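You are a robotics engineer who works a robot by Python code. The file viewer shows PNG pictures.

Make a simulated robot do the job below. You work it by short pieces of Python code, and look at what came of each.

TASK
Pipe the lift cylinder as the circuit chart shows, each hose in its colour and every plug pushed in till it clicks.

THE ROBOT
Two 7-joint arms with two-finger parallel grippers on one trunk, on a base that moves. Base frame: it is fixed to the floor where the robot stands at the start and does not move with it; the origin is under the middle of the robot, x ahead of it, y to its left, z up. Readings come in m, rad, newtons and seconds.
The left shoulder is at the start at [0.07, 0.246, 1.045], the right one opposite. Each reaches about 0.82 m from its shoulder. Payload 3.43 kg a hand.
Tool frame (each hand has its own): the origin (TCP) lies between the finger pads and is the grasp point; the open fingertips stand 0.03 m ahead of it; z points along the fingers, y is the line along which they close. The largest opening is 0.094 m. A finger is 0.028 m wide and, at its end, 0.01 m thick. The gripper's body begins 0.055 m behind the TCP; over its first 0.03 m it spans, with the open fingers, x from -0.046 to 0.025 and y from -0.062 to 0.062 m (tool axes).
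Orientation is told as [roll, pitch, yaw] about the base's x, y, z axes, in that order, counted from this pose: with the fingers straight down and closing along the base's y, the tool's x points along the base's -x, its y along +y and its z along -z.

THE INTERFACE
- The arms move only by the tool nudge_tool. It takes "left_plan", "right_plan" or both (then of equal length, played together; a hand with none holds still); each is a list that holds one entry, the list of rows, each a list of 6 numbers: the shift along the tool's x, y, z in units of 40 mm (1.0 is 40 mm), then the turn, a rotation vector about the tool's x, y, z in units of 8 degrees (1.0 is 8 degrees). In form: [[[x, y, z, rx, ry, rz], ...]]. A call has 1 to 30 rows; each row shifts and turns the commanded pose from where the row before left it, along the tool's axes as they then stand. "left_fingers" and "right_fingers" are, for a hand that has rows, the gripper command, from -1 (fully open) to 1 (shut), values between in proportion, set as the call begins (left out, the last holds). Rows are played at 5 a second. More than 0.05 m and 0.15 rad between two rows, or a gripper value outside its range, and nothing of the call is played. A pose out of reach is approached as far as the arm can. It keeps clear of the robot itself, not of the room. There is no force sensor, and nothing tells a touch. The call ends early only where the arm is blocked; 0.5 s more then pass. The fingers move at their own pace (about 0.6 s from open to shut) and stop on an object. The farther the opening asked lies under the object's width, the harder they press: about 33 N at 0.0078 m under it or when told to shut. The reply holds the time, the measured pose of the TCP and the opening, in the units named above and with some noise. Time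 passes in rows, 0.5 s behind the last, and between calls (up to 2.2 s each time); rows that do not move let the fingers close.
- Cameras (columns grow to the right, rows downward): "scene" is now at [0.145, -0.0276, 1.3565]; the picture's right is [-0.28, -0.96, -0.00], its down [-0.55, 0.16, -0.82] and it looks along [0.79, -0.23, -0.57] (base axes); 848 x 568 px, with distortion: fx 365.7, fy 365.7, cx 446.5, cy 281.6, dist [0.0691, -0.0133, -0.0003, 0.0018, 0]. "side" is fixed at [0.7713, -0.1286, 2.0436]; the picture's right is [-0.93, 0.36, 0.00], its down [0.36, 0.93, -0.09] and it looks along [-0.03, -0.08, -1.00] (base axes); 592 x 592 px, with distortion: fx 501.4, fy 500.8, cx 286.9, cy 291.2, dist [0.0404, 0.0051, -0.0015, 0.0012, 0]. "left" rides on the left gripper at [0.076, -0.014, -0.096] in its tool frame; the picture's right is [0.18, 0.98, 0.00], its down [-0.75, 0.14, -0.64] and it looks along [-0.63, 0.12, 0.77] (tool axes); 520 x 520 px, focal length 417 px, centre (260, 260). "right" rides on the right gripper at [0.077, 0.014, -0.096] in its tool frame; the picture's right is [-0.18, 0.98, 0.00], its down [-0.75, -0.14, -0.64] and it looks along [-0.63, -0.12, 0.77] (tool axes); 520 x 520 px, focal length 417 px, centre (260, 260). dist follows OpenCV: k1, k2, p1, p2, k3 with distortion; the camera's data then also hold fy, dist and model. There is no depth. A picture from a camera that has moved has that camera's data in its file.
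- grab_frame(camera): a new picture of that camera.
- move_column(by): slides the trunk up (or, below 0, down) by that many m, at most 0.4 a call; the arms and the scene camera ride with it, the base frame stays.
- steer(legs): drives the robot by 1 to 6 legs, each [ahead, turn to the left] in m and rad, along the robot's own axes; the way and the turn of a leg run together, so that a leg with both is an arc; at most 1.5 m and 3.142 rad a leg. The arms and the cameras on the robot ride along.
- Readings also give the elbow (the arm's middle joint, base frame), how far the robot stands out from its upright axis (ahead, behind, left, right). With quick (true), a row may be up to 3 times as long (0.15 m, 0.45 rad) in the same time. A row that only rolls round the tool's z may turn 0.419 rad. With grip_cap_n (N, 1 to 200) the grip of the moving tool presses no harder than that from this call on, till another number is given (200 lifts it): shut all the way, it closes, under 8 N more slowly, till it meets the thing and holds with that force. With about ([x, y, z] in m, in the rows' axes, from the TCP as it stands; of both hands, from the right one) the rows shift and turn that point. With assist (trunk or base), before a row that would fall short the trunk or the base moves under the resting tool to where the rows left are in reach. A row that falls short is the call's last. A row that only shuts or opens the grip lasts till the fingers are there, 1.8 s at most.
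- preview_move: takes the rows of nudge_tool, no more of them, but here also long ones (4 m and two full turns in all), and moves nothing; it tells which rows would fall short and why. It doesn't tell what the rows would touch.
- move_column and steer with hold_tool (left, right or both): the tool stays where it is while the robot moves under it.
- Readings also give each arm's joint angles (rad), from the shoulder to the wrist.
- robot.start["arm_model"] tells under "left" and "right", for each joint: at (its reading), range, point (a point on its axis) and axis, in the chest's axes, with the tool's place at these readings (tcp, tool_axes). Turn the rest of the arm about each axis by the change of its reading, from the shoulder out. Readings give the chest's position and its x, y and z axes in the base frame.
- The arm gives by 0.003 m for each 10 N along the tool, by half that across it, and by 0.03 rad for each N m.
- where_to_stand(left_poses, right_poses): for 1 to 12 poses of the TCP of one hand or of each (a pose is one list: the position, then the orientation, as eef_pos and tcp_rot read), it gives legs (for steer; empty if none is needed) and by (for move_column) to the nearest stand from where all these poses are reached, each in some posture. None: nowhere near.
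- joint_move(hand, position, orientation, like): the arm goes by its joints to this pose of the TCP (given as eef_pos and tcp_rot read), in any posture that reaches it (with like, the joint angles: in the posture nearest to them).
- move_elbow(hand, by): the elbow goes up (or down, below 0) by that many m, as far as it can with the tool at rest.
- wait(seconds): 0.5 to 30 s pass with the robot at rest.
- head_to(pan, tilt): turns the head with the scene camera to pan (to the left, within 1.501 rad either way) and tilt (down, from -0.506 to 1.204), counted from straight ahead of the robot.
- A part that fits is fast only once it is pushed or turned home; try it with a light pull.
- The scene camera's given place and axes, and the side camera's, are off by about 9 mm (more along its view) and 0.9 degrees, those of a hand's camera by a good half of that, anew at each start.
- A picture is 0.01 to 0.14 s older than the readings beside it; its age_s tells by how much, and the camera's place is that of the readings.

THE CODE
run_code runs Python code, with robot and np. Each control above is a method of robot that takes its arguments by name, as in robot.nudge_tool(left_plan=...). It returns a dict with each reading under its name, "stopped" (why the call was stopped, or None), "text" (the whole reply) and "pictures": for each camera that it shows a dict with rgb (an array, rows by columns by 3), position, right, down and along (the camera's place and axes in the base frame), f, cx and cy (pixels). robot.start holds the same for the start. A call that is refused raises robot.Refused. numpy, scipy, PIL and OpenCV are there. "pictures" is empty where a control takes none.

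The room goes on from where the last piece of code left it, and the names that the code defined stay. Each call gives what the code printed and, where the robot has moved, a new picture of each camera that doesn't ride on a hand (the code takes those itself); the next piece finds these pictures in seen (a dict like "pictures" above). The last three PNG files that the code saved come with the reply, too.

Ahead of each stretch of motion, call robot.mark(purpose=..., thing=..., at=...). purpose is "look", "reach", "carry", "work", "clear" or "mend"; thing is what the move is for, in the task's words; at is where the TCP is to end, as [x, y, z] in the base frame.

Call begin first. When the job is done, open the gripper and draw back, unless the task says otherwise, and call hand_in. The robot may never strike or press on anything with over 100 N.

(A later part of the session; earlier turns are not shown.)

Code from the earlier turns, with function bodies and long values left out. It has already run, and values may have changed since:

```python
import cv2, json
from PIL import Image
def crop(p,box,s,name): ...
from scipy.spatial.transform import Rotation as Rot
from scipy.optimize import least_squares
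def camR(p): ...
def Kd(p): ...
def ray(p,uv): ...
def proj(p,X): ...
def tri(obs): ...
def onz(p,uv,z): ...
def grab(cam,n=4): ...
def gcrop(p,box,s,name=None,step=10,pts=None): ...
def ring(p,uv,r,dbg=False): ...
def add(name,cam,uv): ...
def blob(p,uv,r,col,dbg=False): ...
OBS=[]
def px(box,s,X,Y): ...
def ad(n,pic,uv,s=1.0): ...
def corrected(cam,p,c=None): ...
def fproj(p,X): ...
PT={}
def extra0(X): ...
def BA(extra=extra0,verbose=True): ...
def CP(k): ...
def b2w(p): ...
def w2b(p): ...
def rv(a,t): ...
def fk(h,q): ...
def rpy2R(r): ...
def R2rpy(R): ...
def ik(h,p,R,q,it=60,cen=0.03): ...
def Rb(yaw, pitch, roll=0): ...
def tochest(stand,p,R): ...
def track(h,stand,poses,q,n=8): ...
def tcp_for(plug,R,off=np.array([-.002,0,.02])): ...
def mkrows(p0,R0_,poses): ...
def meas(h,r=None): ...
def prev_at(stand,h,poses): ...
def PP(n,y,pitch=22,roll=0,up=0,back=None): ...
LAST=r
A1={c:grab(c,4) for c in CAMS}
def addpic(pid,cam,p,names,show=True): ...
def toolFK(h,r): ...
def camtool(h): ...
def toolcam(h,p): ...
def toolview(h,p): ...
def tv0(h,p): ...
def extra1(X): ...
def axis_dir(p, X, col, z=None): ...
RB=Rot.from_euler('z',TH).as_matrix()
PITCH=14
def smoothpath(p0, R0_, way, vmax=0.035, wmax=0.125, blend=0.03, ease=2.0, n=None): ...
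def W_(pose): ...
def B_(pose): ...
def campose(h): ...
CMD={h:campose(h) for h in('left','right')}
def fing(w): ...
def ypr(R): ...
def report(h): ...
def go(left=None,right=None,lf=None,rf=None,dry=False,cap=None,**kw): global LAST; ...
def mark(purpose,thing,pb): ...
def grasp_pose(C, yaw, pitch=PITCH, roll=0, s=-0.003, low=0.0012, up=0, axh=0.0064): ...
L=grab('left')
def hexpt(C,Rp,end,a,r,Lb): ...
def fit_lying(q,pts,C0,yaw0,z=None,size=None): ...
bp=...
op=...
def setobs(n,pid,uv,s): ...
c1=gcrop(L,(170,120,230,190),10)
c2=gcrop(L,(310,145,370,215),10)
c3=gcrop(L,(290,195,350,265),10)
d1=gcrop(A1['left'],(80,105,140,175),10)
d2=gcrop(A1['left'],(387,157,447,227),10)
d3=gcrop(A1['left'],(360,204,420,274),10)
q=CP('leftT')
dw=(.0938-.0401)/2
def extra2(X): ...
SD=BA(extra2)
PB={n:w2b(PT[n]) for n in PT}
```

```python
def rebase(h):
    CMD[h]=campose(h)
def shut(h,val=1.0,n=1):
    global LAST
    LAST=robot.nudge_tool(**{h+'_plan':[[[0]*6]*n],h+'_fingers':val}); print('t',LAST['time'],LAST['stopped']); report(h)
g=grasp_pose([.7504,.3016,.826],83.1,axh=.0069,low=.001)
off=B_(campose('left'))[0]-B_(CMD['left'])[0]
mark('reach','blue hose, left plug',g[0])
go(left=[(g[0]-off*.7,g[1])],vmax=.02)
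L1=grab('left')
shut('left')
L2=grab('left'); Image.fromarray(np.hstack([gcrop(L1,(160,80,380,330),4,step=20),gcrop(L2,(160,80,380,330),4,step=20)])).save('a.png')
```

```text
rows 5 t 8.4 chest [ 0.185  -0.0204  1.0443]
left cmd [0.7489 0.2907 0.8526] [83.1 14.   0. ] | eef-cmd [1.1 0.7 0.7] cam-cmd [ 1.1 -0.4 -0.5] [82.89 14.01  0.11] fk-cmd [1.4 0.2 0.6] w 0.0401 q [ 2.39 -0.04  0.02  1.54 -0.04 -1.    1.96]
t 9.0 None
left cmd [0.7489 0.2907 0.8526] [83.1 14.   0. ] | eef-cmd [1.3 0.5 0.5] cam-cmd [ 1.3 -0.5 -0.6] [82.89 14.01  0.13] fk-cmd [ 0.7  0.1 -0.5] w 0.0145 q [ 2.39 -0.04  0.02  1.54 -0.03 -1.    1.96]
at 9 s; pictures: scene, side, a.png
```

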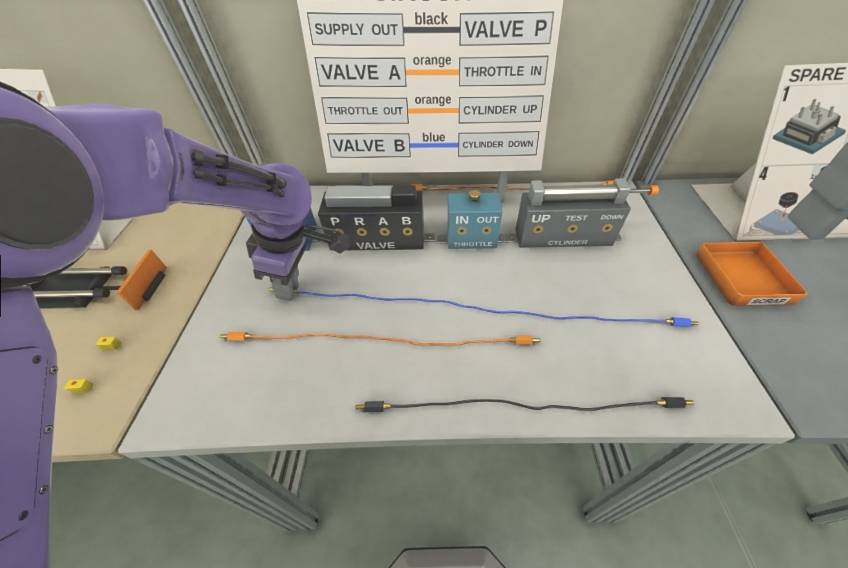

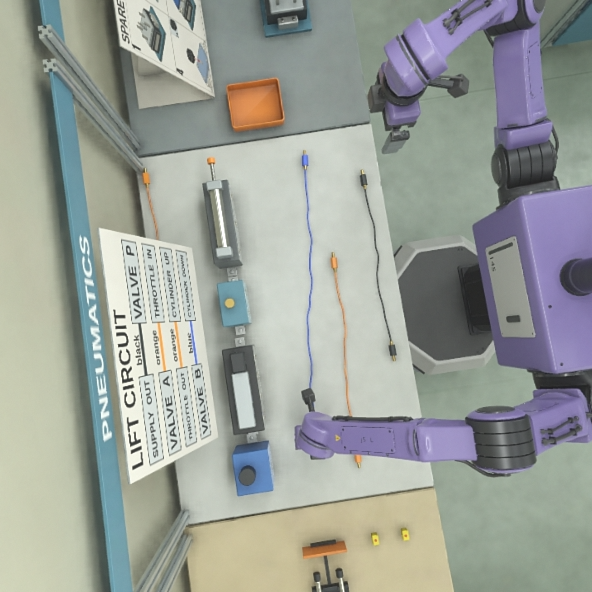

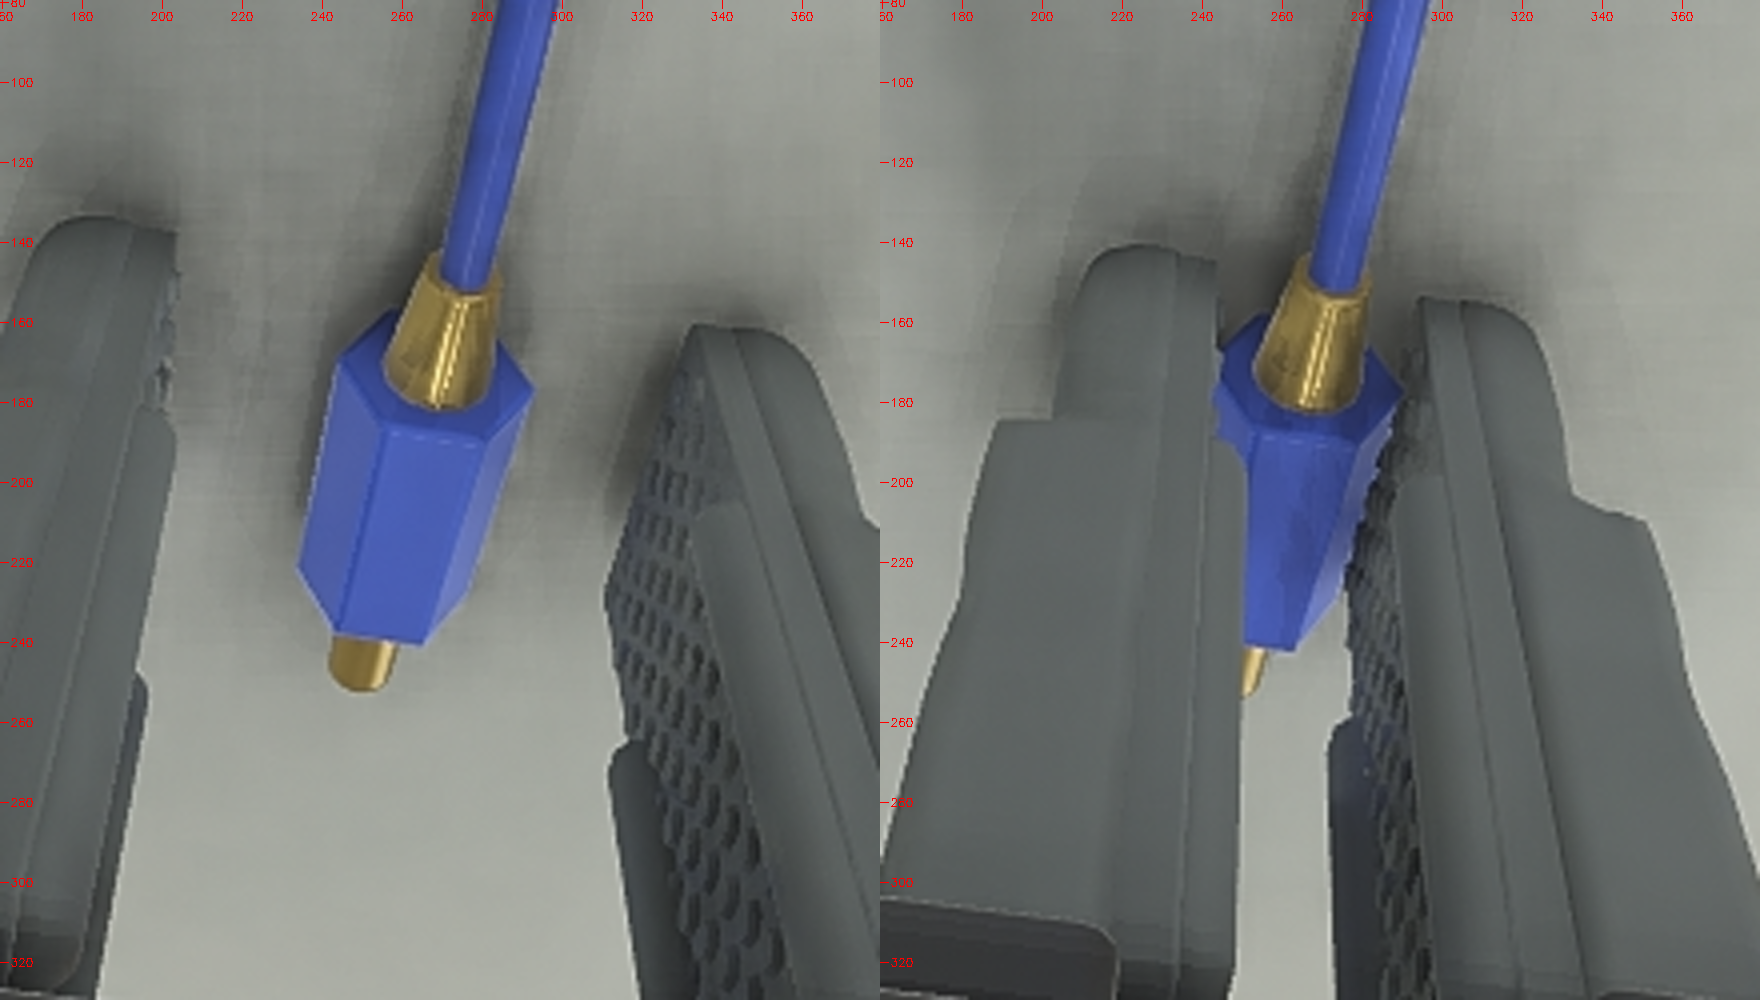

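```python
DIM=dict(r=.0079,L=.0257,rn=.003,ln=.014,ch=.0005,rb0=.0045,rb1=.003,lb=.010)
def inside(Pp,D):
    x,y,z=Pp[...,0],Pp[...,1],Pp[...,2]; rr=np.hypot(y,z); e=.00025; h=D['L']/2
    ap=D['r']*.866-e; hx=(abs(x)<h-e)&(abs(z)<ap)&(abs(y)*.866+abs(z)*.5<ap)
    nip=(x>0)&(x<h+D['ln']-e)&(rr<D['rn']-e)
    t=(-x-h)/D['lb']; barb=(t>-.1)&(t<1-.02)&(rr<D['rb0']+(D['rb1']-D['rb0'])*t-e)
    hose=(t>.9)&(t<4)&(rr<.0023)
    return hx|nip|barb|hose
def plug_edges(D,cam):
    # points and tangents in the plug frame; cam = camera place in the plug frame
    h=D['L']/2;P=[];T=[];K=[]
    V=lambda a,e:np.array([e*h,D['r']*np.cos(np.radians(a)),D['r']*np.sin(np.radians(a))])
    for a in range(0,360,60):
        for t in np.linspace(.08,.92,8): P.append(V(a,-1)*(1-t)+V(a,1)*t);T.append([1,0,0]);K.append('l')
        for e in(-1,1):
            for t in np.linspace(.2,.8,4): P.append(V(a,e)*(1-t)+V(a+60,e)*t);T.append(V(a+60,e)-V(a,e));K.append('e')
    a0=np.arctan2(cam[2],cam[1])
    for s in(-1,1):
        a=a0+s*np.arccos(D['rn']/np.hypot(cam[1],cam[2])); n=np.array([0,np.cos(a),np.sin(a)])
        for t in np.linspace(.1,.9,10): P.append(np.array([h+D['ln']*t,0,0])+n*D['rn']);T.append([1,0,0]);K.append('n')
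        a=a0+s*1.45; n=np.array([0,np.cos(a),np.sin(a)])
        for t in np.linspace(.15,.85,5): P.append(np.array([-h-D['lb']*t,0,0])+n*(D['rb0']+(D['rb1']-D['rb0'])*t));T.append(np.array([-D['lb'],0,0])+n*(D['rb1']-D['rb0']));K.append('b')
    for da in np.linspace(-1.1,1.1,11):
        a=a0+da;n=np.array([0,np.cos(a),np.sin(a)]);t=[0,-np.sin(a),np.cos(a)]
        P.append(np.array([h+D['ln'],0,0])+n*(D['rn']-D['ch']));T.append(t);K.append('t')
        P.append(np.array([-h,0,0])+n*D['rb0']);T.append(t);K.append('b')
    return np.array(P),np.array(T,float),np.array(K)
def visible(P,cam,D):
    d=cam-P; d/=np.linalg.norm(d,axis=1)[:,None]
    return ~inside(P[:,None]+d[:,None]*np.arange(.0004,.05,.0004)[None,:,None],D).any(1)
def rapid(q,posefn,x0,scale,mask=None,prior=None,Dfn=None,rads=(5,3,2,1.5),draw=None):
    im=q['rgb'].astype(np.float32); x=np.array(x0,float); Dfn=Dfn or (lambda x:DIM)
    def geo(x):
        C,Rp=posefn(x); D=Dfn(x); cam=Rp.T@(q['position']-C); P,T,K=plug_edges(D,cam); return C,Rp,D,cam,P,T,K
    for rad in rads:
        C,Rp,D,cam,P,T,K=geo(x); vis=visible(P,cam,D); uv=fproj(q,C+P@Rp.T); t=fproj(q,C+(P+1e-4*T/np.linalg.norm(T,axis=1)[:,None])@Rp.T)-uv
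        t/=np.linalg.norm(t,axis=1)[:,None]; n=np.c_[-t[:,1],t[:,0]]
        if mask is not None: vis&=mask(uv)
        s=np.arange(-rad-.5,rad+.51,.125); prof=0
        for k in(-1,0,1):
            g=(uv[:,None]+n[:,None]*s[None,:,None]+t[:,None]*k).astype(np.float32); prof=prof+cv2.remap(im,g[...,0],g[...,1],cv2.INTER_CUBIC)/3
        gr=np.linalg.norm(prof[:,8:]-prof[:,:-8],axis=2); sm=s[4:-4]; j=gr.argmax(1); st=gr.max(1)
        ok=vis&(st>8)&(j>0)&(j<len(sm)-1); tg=uv+n*sm[j][:,None]; w=np.minimum(st/25,1)
        def res(xx):
            C,Rp,D,cam,P,T,K=geo(xx); r=(((fproj(q,C+P@Rp.T)-tg)*n).sum(1)*w)[ok]/.4
            return r if prior is None else np.r_[r,(xx-x0)/prior]
        sol=least_squares(res,x,x_scale=scale,loss='cauchy'); x=sol.x
    C,Rp,D,cam,P,T,K=geo(x); uv=fproj(q,C+P@Rp.T); e=((uv-tg)*n).sum(1)[ok]
    img=None
    if draw:
        box,sc_=draw; img=gcrop(q,box,sc_,step=20)
        for (u,v),o,vv in zip(uv,ok,visible(P,cam,D)):
            if vv: cv2.circle(img,(int((u-box[0]+.5)*sc_),int((v-box[1]+.5)*sc_)),2,(0,255,0) if o else (255,0,0),-1)
    return x,float(np.median(abs(e))),int(ok.sum()),img
def Dx(x): return dict(DIM,r=x[3],L=x[4],rn=x[5],ln=x[6],rb0=x[7],rb1=x[8])
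ims=[]
for p,box in((L,(210,40,310,190)),(L1,(215,120,315,270))):
    q=corrected('left',p); pf=lambda x:(b2w([x[0],x[1],.826]),RB@Rot.from_euler('z',x[2],degrees=True).as_matrix())
    x,e,n,im=rapid(q,pf,[.7504,.3016,83.1,.0079,.0257,.003,.014,.0045,.003],[1e-3,1e-3,1]+[1e-3]*6,Dfn=Dx,draw=(box,7)); print(x*1000,e,n); ims.append(im)
Image.fromarray(np.hstack(ims)).save('a.png')
```

```text
[  750.44     301.6091 82434.6654     7.7127    25.755      2.786     13.7918     4.0566     3.2442] 0.3032307518991521 97
code21:20: RuntimeWarning: invalid value encountered in arccos
  a=a0+s*np.arccos(D['rn']/np.hypot(cam[1],cam[2])); n=np.array([0,np.cos(a),np.sin(a)])
Traceback (most recent call last):
  File "code21", line 60, in <module>
    x,e,n,im=rapid(q,pf,[.7504,.3016,83.1,.0079,.0257,.003,.014,.0045,.003],[1e-3,1e-3,1]+[1e-3]*6,Dfn=Dx,draw=(box,7)); print(x*1000,e,n); ims.append(im)
             ~~~~~^^^^^^^^^^^^^^^^^^^^^^^^^^^^^^^^^^^^^^^^^^^^^^^^^^^^^^^^^^^^^^^^^^^^^^^^^^^^^^^^^^^^^^^^^^^^^^^^^^^^^
  File "code21", line 54, in rapid
    if vv: cv2.circle(img,(int((u-box[0]+.5)*sc_),int((v-box[1]+.5)*sc_)),2,(0,255,0) if o else (255,0,0),-1)
                           ~~~^^^^^^^^^^^^^^^^^^^
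ValueError: cannot convert float NaN to integer
at 9 s; pictures: none, as the robot has not moved
```

```python
ims=[]
for p,box in((L,(210,40,310,190)),(L1,(215,120,315,270))):
    q=corrected('left',p); pf=lambda x:(b2w([x[0],x[1],.826]),RB@Rot.from_euler('z',x[2],degrees=True).as_matrix())
    x,e,n,im=rapid(q,pf,[.7504,.3016,83.1,.0079,.0257,.0028,.014,.0042,.0032],[1e-3,1e-3,1]+[1e-3]*6,Dfn=Dx,prior=np.array([.003,.003,3]+[.0005]*6),draw=(box,7)); print(x*1000,e,n); ims.append(im)
Image.fromarray(np.hstack(ims)).save('a.png')
```

```text
[  750.4248   301.6021 82364.8878     7.7139    25.757      2.7946    13.8007     4.065      3.3037] 0.3179297045899835 98
[  750.4265   301.5793 82434.2948     7.9366    25.3061     2.8391    13.9991     4.3234     3.1186] 0.3590324064251885 88
at 9 s; pictures: a.png
```

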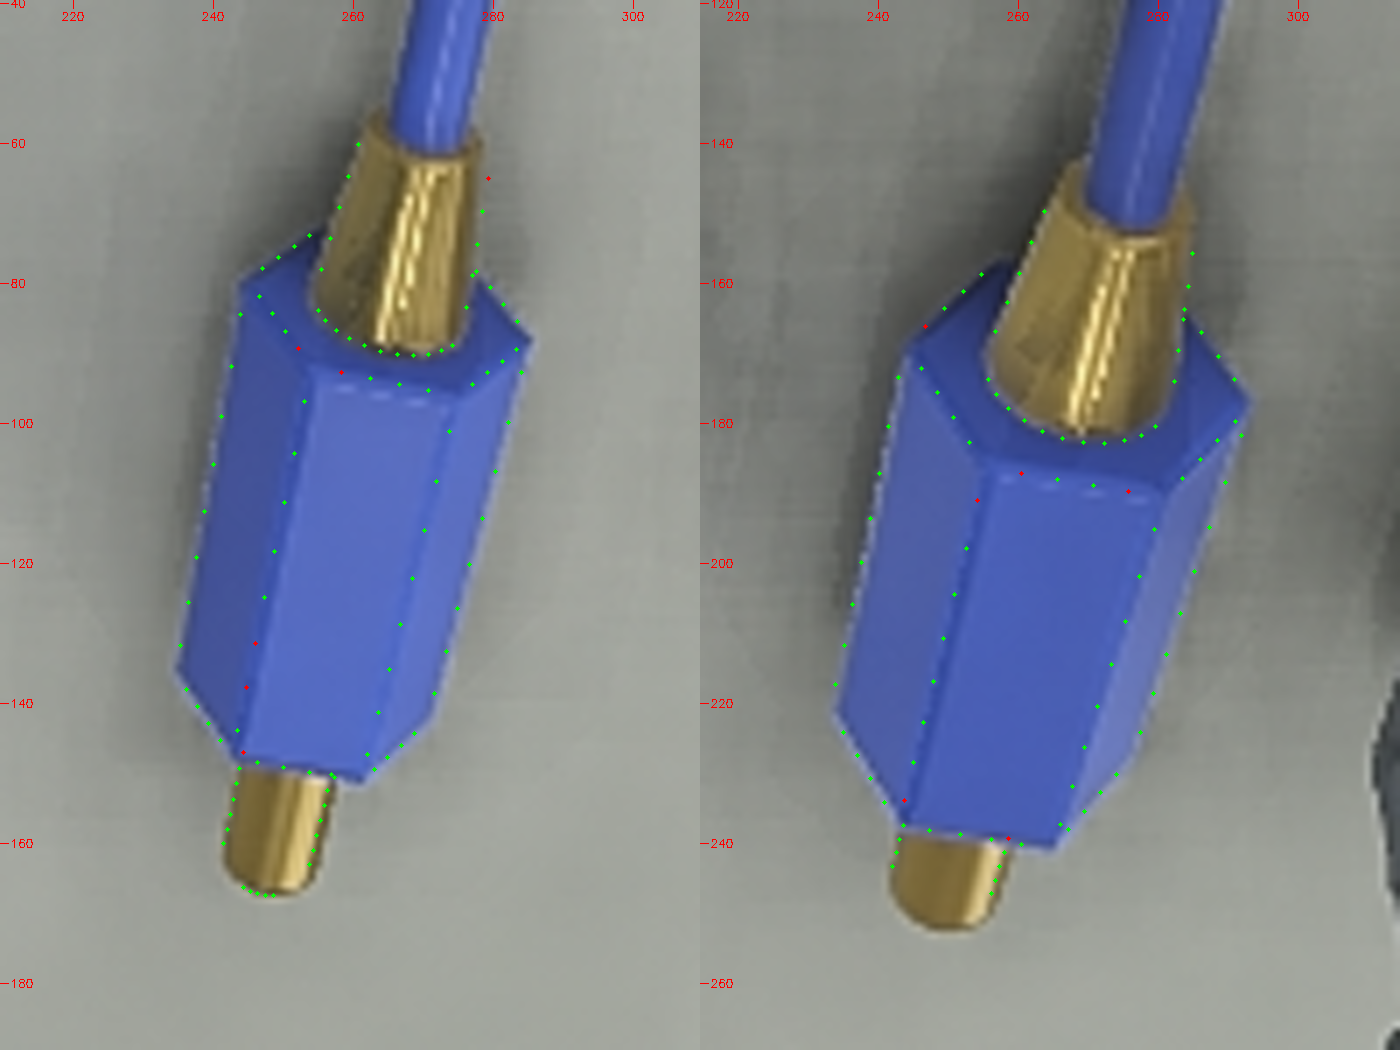

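```python
DIM['ch']=0
for p,box in((L,(210,40,310,190)),(L1,(215,120,315,270))):
    q=corrected('left',p)
    x,e,n,im=rapid(q,pf,[.7504,.3016,83.1,.0079,.0257,.0028,.013,.0042,.0032],[1e-3,1e-3,1]+[1e-3]*6,Dfn=Dx,prior=np.array([.003,.003,3]+[.001]*6),draw=(box,7)); print(x*1000,e,n)
DIM.update(r=.00785,L=.0255,rn=.00285,ln=float(x[6]),rb0=.0043,rb1=.0031)
x,e,n,im1=rapid(corrected('left',L1),pf,[.7504,.3016,83.1],[1e-3,1e-3,1],draw=((215,120,315,270),7)); print(x,e,n)
def plug_in_tool(h,p,C,Rp):
    t,R=toolcam(h,p); return R.T@(C-t),R.T@Rp
Ct,Rt=plug_in_tool('left',L1,*pf(x)); print(Ct,Rt)
def fmask(h,p):
    # true where the picture is not finger: the gap between the closed fingers and all above the tips
    if h=='left': poly=np.array([(246,60),(246,170),(252,195),(253,250),(250,330),(271,330),(271,262),(276,225),(284,195),(293,176),(294,60)],np.float32)
    else: poly=RPOLY
    return lambda uv:np.array([cv2.pointPolygonTest(poly,(float(a),float(b)),False)>0 for a,b in uv])
def inhand(h,p,Ct,Rt,prior=(.002,.001,.002,6,4,2),box=None):
    q=toolview(h,p); view=Ct-q['position']; view/=np.linalg.norm(view)
    pf=lambda x:(Ct+Rt@x[:3],Rt@Rot.from_rotvec(np.radians(x[3:6])).as_matrix())
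    c=proj(q,Ct); box=box or (int(c[0])-50,int(c[1])-70,int(c[0])+50,int(c[1])+80)
    x,e,n,im=rapid(q,pf,np.zeros(6),[1e-3]*3+[1]*3,mask=fmask(h,p),prior=np.array(prior),rads=(3,2,1.5),draw=(box,7))
    C,R=pf(x); print('in hand: shift mm',np.round(x[:3]*1e3,2),'turn',np.round(x[3:],1),'res %.2f n %d'%(e,n),'C',C,'dir',R[:,0]); return C,R,im
Ct2,Rt2,im2=inhand('left',L2,Ct,Rt,prior=(.002,.002,.0003,6,2,2),box=(215,120,315,270))
Image.fromarray(np.hstack([im1,im2])).save('a.png')
```

```text
[  750.4182   301.6267 82352.2575     7.7221    25.7468     2.7803    13.2037     4.0958     3.3195] 0.30961681695954896 103
[  750.3697   301.4354 82566.9371     7.9808    24.9235     2.7535    14.0311     4.295      3.1434] 0.23068543658027446 97
[ 0.7504  0.3015 82.6037] 0.4127578264402857 101
[-0.0046  0.0009  0.028 ] [[-0.9702 -0.0043 -0.2422]
 [-0.005   1.      0.002 ]
 [ 0.2422  0.0031 -0.9702]]
in hand: shift mm [ 0.75 -0.78  0.14] turn [-3.7 -2.3 -0.8] res 0.31 n 63 C [-0.0053  0.0001  0.0281] dir [-0.979  -0.0184  0.2029]
at 9 s; pictures: a.png
```

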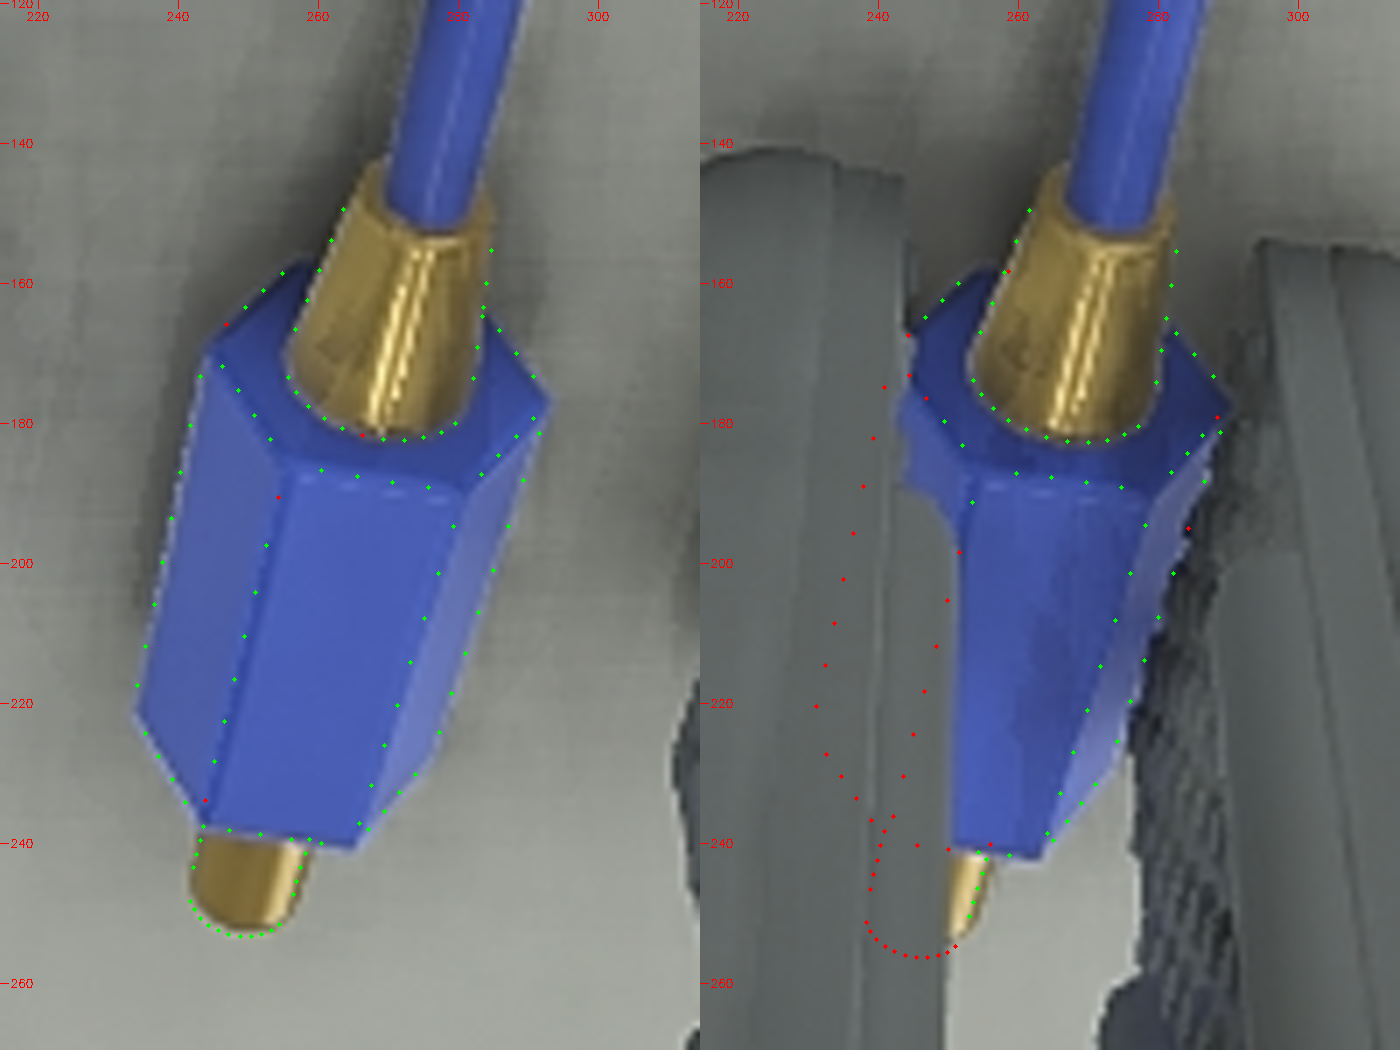

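```python
DIM.update(r=.00798,L=.0250,rn=.00277,ln=.0140,rb0=.0043,rb1=.00314)
x,e,n,im1=rapid(corrected('left',L1),pf,[.7504,.3016,83.1],[1e-3,1e-3,1],draw=((215,120,315,270),7)); print(x,e,n)
Ct,Rt=plug_in_tool('left',L1,*pf(x))
Ct2,Rt2,im2=inhand('left',L2,Ct,Rt,prior=(.002,.002,.0003,6,2,2),box=(215,120,315,270))
HOLD={'left':(Ct2,Rt2)}
def tip_t(h): C,R=HOLD[h]; return C+R[:,0]*(DIM['L']/2+DIM['ln'])
def ins_pose(h,port,gap,roll=0,d=None):
    # tool pose (bench) with the nipple's tip 'gap' before the port, plug along +u
    C,R=HOLD[h]; R1=Rb(0,PITCH,roll); a=R1@R[:,0]; w=np.cross(a,[1,0,0]); R1=Rot.from_rotvec(w).as_matrix()@R1
    P=(PB[port] if isinstance(port,str) else np.array(port))+[-gap,0,0]+(0 if d is None else np.array(d))
    return P-R1@tip_t(h),R1
pre=ins_pose('left','B',.025); c=B_(CMD['left']); print(pre[0],ypr(pre[1]))
mark('carry','blue hose, left plug to VALVE B',pre[0])
go(left=[(c[0]+[0,0,.05],c[1]),(np.array([.745,.12,.915]),Rb(15,PITCH)),pre],vmax=.03)
L3=grab('left'); Image.fromarray(L3['rgb']).resize((1040,1040),Image.BICUBIC).save('a.png')
Ct3,Rt3,im3=inhand('left',L3,*HOLD['left'],prior=(.002,.002,.0003,6,2,2),box=(215,120,315,270)); Image.fromarray(im3).save('b.png')
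```

```text
[ 0.7504  0.3014 82.5707] 0.2604632099679824 97
in hand: shift mm [ 0.69 -0.83  0.26] turn [-2.6 -1.8 -0.6] res 0.24 n 60 C [-0.0052  0.0001  0.0279] dir [-0.9774 -0.0155  0.2107]
[0.797  0.0803 0.8946] [ 0.89 12.16  0.01]
rows 16 t 12.7 chest [ 0.185  -0.0204  1.0448]
left cmd [0.797  0.0803 0.8946] [ 0.89 12.16  0.01] | eef-cmd [ 2.7  1.5 -1.6] cam-cmd [-0.6  0.1 -1.1] [ 0.68 12.02 -0.17] fk-cmd [ 0.6  0.5 -0.9] w 0.0145 q [ 2.26 -0.01  0.55  1.28 -0.32 -1.09  1.  ]
in hand: shift mm [ 0.05  0.13 -0.02] turn [ 2.  -0.8  0.9] res 0.15 n 57 C [-0.0052  0.0002  0.028 ] dir [-0.9802 -0.      0.1979]
at 13 s; pictures: scene, side, a.png, b.png
```

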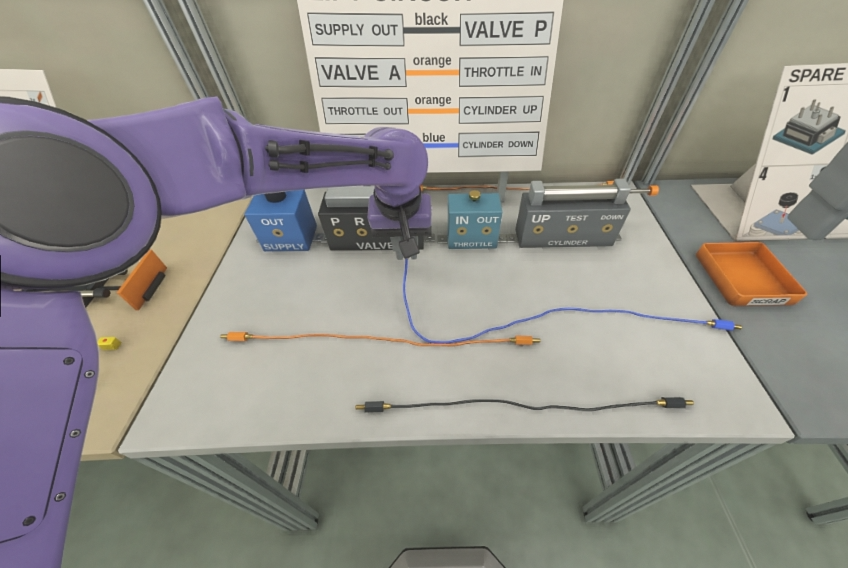

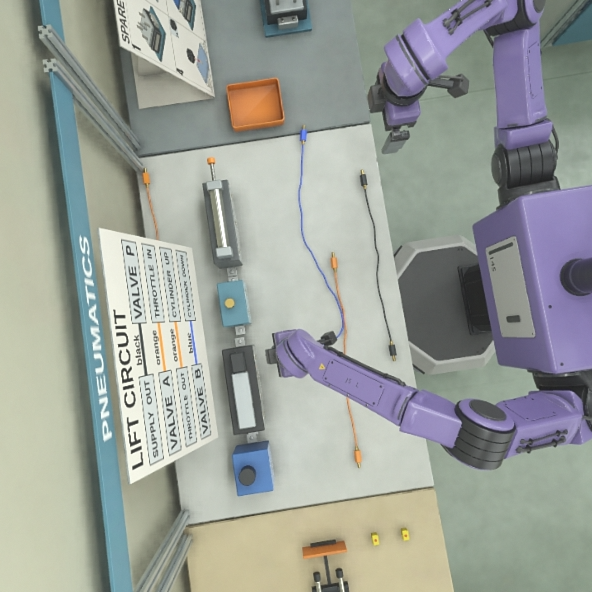

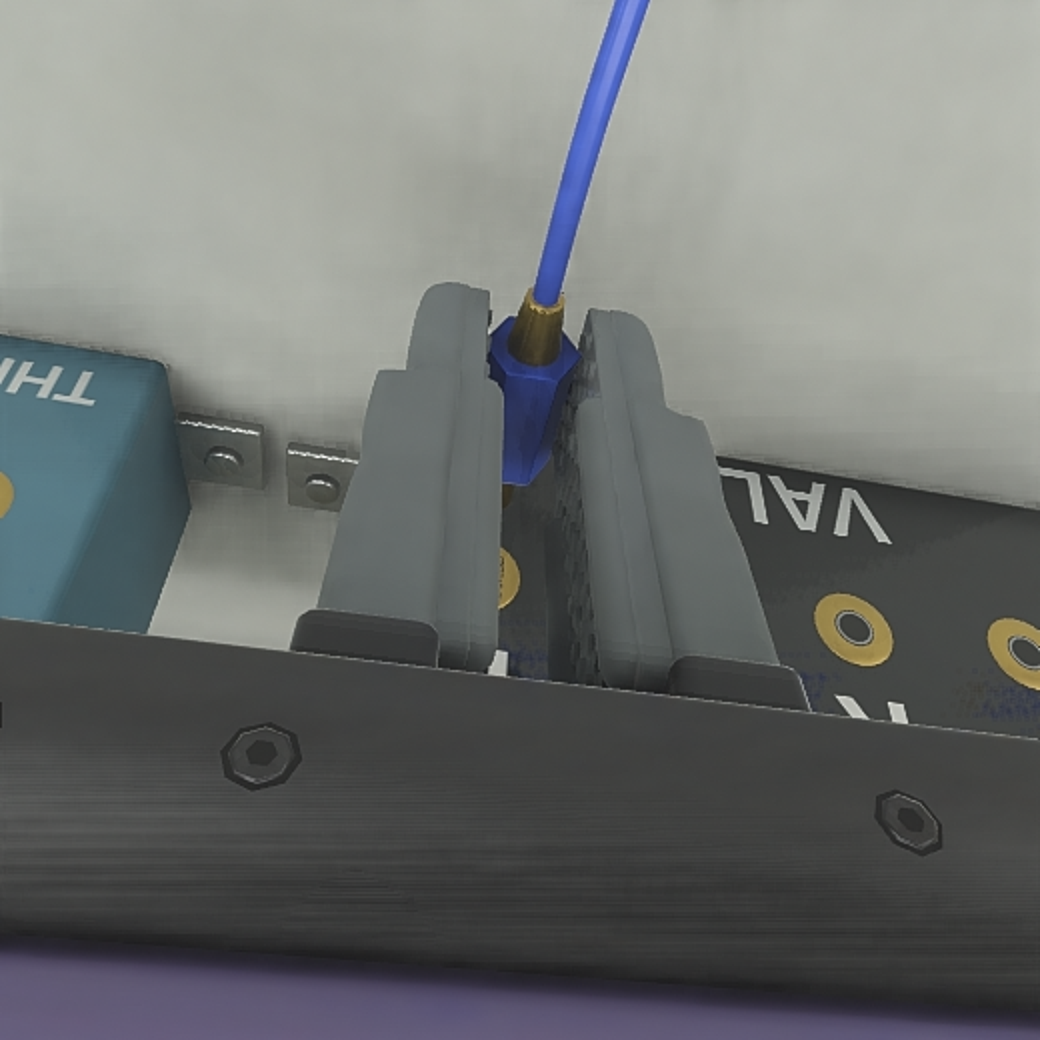

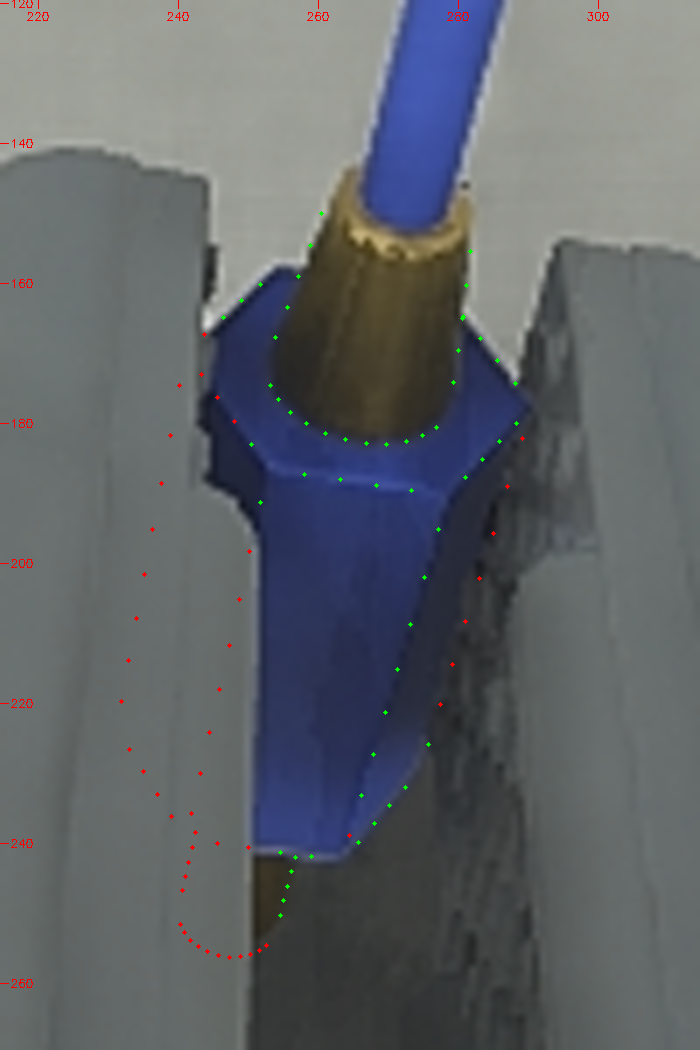

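```python
def fmask(h,p):
    if h=='left': poly=np.array([(246,60),(246,170),(252.5,195),(252,240),(250.5,255),(250,330),(271,330),(271,262),(276,225),(284,195),(293,176),(294,60)],np.float32)
    else: poly=RPOLY
    return lambda uv:np.array([cv2.pointPolygonTest(poly,(float(a),float(b)),False)>0 for a,b in uv])
Ct3,Rt3,im3=inhand('left',L3,Ct,Rt,prior=(.002,.002,.0002,6,.4,2),box=(215,120,315,270))
RING=[.01]
def fit_rings(q,names,x0=None,fitR=False,prior=(.003,.003,.003),draw=True,excl=None):
    im=q['rgb'].astype(np.float32); sc=im[...,0]-im[...,2]; x=np.r_[np.zeros(3) if x0 is None else x0,RING[0]]
    a=np.radians(np.arange(0,360,6.)); N=np.c_[0*a,np.cos(a),np.sin(a)]
    def pts(x,k=1): return fproj(q,np.vstack([(PB[n]+x[:3]+N*x[3]*k) for n in names])@RB.T)
    for rad in(7,4,2.5,2):
        uv=pts(x); t=pts(x,1.01)-uv
        tg_=np.vstack([np.roll(u,-1,0)-np.roll(u,1,0) for u in uv.reshape(len(names),-1,2)]); n=np.c_[-tg_[:,1],tg_[:,0]]; n/=np.linalg.norm(n,axis=1)[:,None]; n*=np.sign((n*t).sum(1))[:,None]
        s=np.arange(-rad-.5,rad+.51,.125); g=(uv[:,None]+n[:,None]*s[None,:,None]).astype(np.float32)
        prof=cv2.remap(sc,g[...,0],g[...,1],cv2.INTER_CUBIC); gr=prof[:,:-8]-prof[:,8:]; sm=s[4:-4]; j=gr.argmax(1); st=gr.max(1)
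        ok=(st>22)&(j>0)&(j<len(sm)-1)&(uv>2).all(1)&(uv<q['rgb'].shape[1::-1]-np.array(3)).all(1)
        if excl is not None: ok&=excl(uv)
        tg=uv+n*sm[j][:,None]
        def res(xx): return np.r_[((pts(xx)-tg)*n).sum(1)[ok]/.5,xx[:3]/np.array(prior),(xx[3]-RING[0])/(.002 if fitR else .00002)]
        sol=least_squares(res,x,x_scale=1e-3,loss='cauchy'); x=sol.x
    e=((pts(x)-tg)*n).sum(1)[ok]; sdv=np.sqrt(np.diag(np.linalg.inv(sol.jac.T@sol.jac)))
    print('rings',names,'offset mm',np.round(x[:3]*1e3,2),'+-',np.round(sdv[:3]*1e3,2),'R',round(x[3]*1e3,2),'res %.2f'%np.median(abs(e)),'n',ok.reshape(len(names),-1).sum(1))
    return x,pts(x),ok
def overlay(q,box,s,sets):
    img=gcrop(q,box,s,step=20)
    for uv,col in sets:
        for u,v in np.atleast_2d(uv):
            if np.isfinite(u) and abs(u)<2000 and abs(v)<2000: cv2.circle(img,(int((u-box[0]+.5)*s),int((v-box[1]+.5)*s)),1,col,-1)
    return img
q=corrected('left',L3)
x,uv,ok=fit_rings(q,['B','R','P','IN'],fitR=True)
Image.fromarray(overlay(q,(220,200,520,370),6,[(uv[ok],(0,255,0)),(uv[~ok],(255,0,0))])).save('a.png'); Image.fromarray(im3).save('b.png')
```

```text
in hand: shift mm [ 0.89 -0.67 -0.01] turn [-0.8 -2.3  0.4] res 0.13 n 57 C [-0.0053  0.0003  0.0282] dir [-0.9791  0.0016  0.2034]
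rings ['B', 'R', 'P', 'IN'] offset mm [-0.86  0.41 -0.14] +- [0.09 0.06 0.07] R 9.51 res 0.18 n [17 60 34 12]
at 13 s; pictures: a.png, b.png
```

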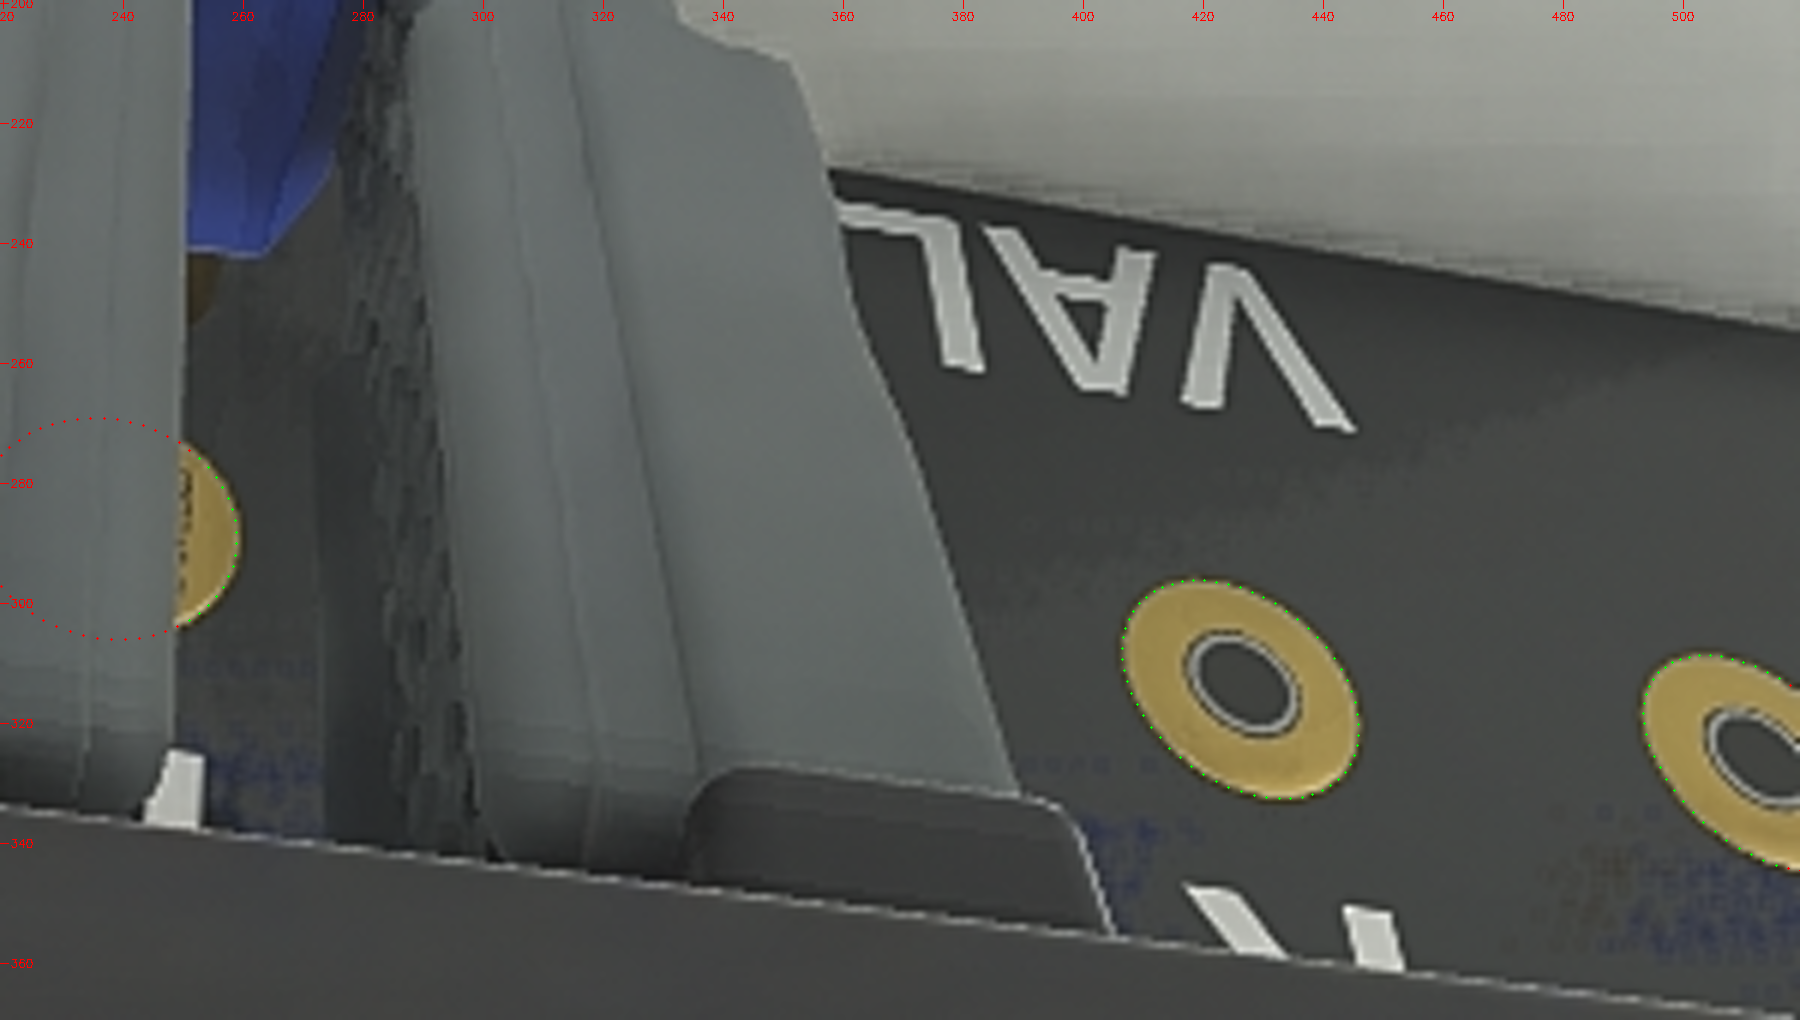

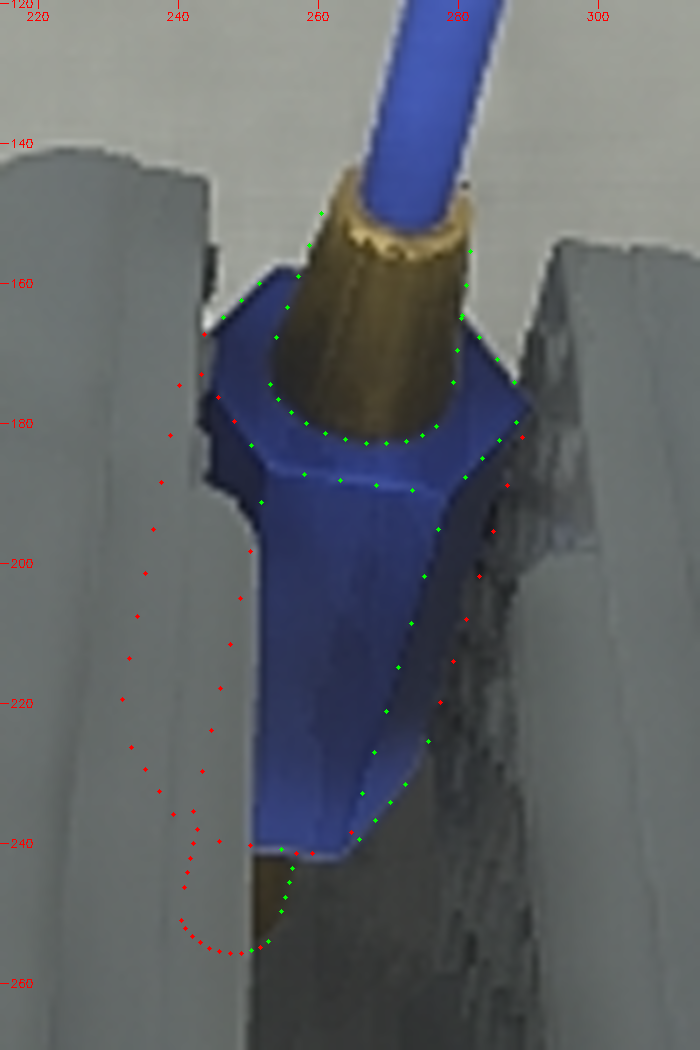

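```python
RING[0]=.0095
Cb,Rb_,_=inhand('left',L1,Ct,Rt,prior=(.002,.002,.0002,6,4,2))
for p in (L2,L3): inhand('left',p,Ct,Rt,prior=(.002,.002,.0002,6,4,2))
for p in (L1,L2,L3):
    C_,R_,_=inhand('left',p,Ct,Rt,prior=(.002,.002,.0002,6,.02,2)); print(C_+R_[:,0]*.0265)
print(Ct3+Rt3[:,0]*.0265, Ct+Rt[:,0]*.0265)
```

```text
in hand: shift mm [ 0.18 -0.07  0.02] turn [-1.7 -0.9 -0.3] res 0.22 n 61 C [-0.0046  0.0009  0.028 ] dir [-0.9737 -0.0098  0.2276]
in hand: shift mm [ 0.91 -0.82  0.1 ] turn [-2.8 -2.2 -0.7] res 0.26 n 62 C [-0.0053  0.0001  0.0281] dir [-0.9788 -0.0161  0.204 ]
in hand: shift mm [ 0.9  -0.67 -0.  ] turn [-0.8 -2.4  0.4] res 0.12 n 57 C [-0.0053  0.0003  0.0282] dir [-0.9794  0.0013  0.202 ]
in hand: shift mm [-0.02 -0.06  0.09] turn [-1.3 -0.  -0.1] res 0.19 n 62 C [-0.0045  0.0009  0.0279] dir [-0.9702 -0.0069  0.2421]
[-0.0302  0.0007  0.0343]
in hand: shift mm [ 0.51 -0.76  0.03] turn [-2.3 -0.  -0.1] res 0.26 n 55 C [-0.0049  0.0002  0.0281] dir [-0.9702 -0.0074  0.2421]
[-0.0307 -0.      0.0345]
in hand: shift mm [ 0.3  -0.54 -0.03] turn [ 0.5 -0.   1.1] res 0.25 n 57 C [-0.0047  0.0004  0.0281] dir [-0.9702  0.0138  0.2421]
[-0.0304  0.0008  0.0345]
[-0.0313  0.0003  0.0336] [-0.0302  0.0008  0.0344]
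at 13 s; pictures: none, as the robot has not moved
```

```python
def sethold(h,tip,dirv,Rref):
    d=np.array(dirv,float); d/=np.linalg.norm(d); R=Rot.from_rotvec(np.cross(Rref[:,0],d)).as_matrix()@Rref
    HOLD[h]=(np.array(tip)-R[:,0]*(DIM['L']/2+DIM['ln']),R)
sethold('left',[-.0309,.0004,.0339],[-.975,0,.222],Rt)
def tip_now(h,p):
    t,R=B_(toolcam(h,p)); return t+R@tip_t(h),R@HOLD[h][1][:,0]
def advance(h,port,gap,roll=0,rotate=True,vmax=.012,gain=1.0,**kw):
    tgt=ins_pose(h,port,gap,roll); c=B_(CMD[h]); a=B_(campose(h))
    dR=tgt[1]@a[1].T if rotate else np.eye(3)
    Rn=dR@c[1]; P=np.array(port)+[-gap,0,0]
    tipa=a[0]+a[1]@tip_t(h); tipc=c[0]+c[1]@tip_t(h); d=P-tipa; d[1:]*=gain
    pn=tipc+d-Rn@tip_t(h); return go(**{h:[(pn,Rn)]},vmax=vmax,**kw)
PORT=PB['B']+x[:3]; print(PORT,tip_now('left',L3))
mark('work','blue hose, left plug into VALVE B',ins_pose('left',PORT,-.014)[0])
advance('left',PORT,.003)
def look(h,port,names,name='a.png'):
    p=grab(h); q=corrected(h,p); x,uv,ok=fit_rings(q,names); P=PB[port]+x[:3]; t,d=tip_now(h,p)
    print('port',P,'tip-port mm',np.round((t-P)*1e3,2),'dir',d)
    cam=HOLD[h][1].T@(toolview(h,p)['position']-HOLD[h][0]); E,_,_=plug_edges(DIM,cam); E=E[visible(E,cam,DIM)]
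    e=fproj(toolview(h,p),HOLD[h][0]+E@HOLD[h][1].T); c=e.mean(0)
    im=np.hstack([overlay(q,(c[0]-60,c[1]-70,c[0]+50,c[1]+90),6,[(uv[ok],(0,255,0)),(uv[~ok],(255,0,0)),(e,(255,255,0))]),cv2.resize(p['rgb'],(960,960),interpolation=cv2.INTER_CUBIC)])
    Image.fromarray(im).save(name); return p,P
L4,PORT=look('left','B',['B','R','P','IN'])
```

```text
[0.8586 0.081  0.8683] (array([0.8337, 0.0812, 0.8668]), array([ 0.9998,  0.0119, -0.014 ]))
rows 4 t 14.0 chest [ 0.1851 -0.0206  1.0448]
left cmd [0.8186 0.0805 0.8956] [ 0.21 12.97  0.18] | eef-cmd [-0.3  1.9 -0.3] cam-cmd [-1.   2.8 -1.4] [ 0.38 12.82 -0.27] fk-cmd [-0.1  1.3  0.2] w 0.0145 q [ 2.2  -0.02  0.55  1.18 -0.31 -1.12  0.96]
rings ['B', 'R', 'P', 'IN'] offset mm [ 0.23  2.99 -2.01] +- [0.25 0.19 0.21] R 9.49 res 0.12 n [ 9 60  0  0]
port [0.8597 0.0835 0.8664] tip-port mm [-4.46  0.22  1.64] dir [ 1.      0.0067 -0.0002]
at 14 s; pictures: scene, side, a.png
```

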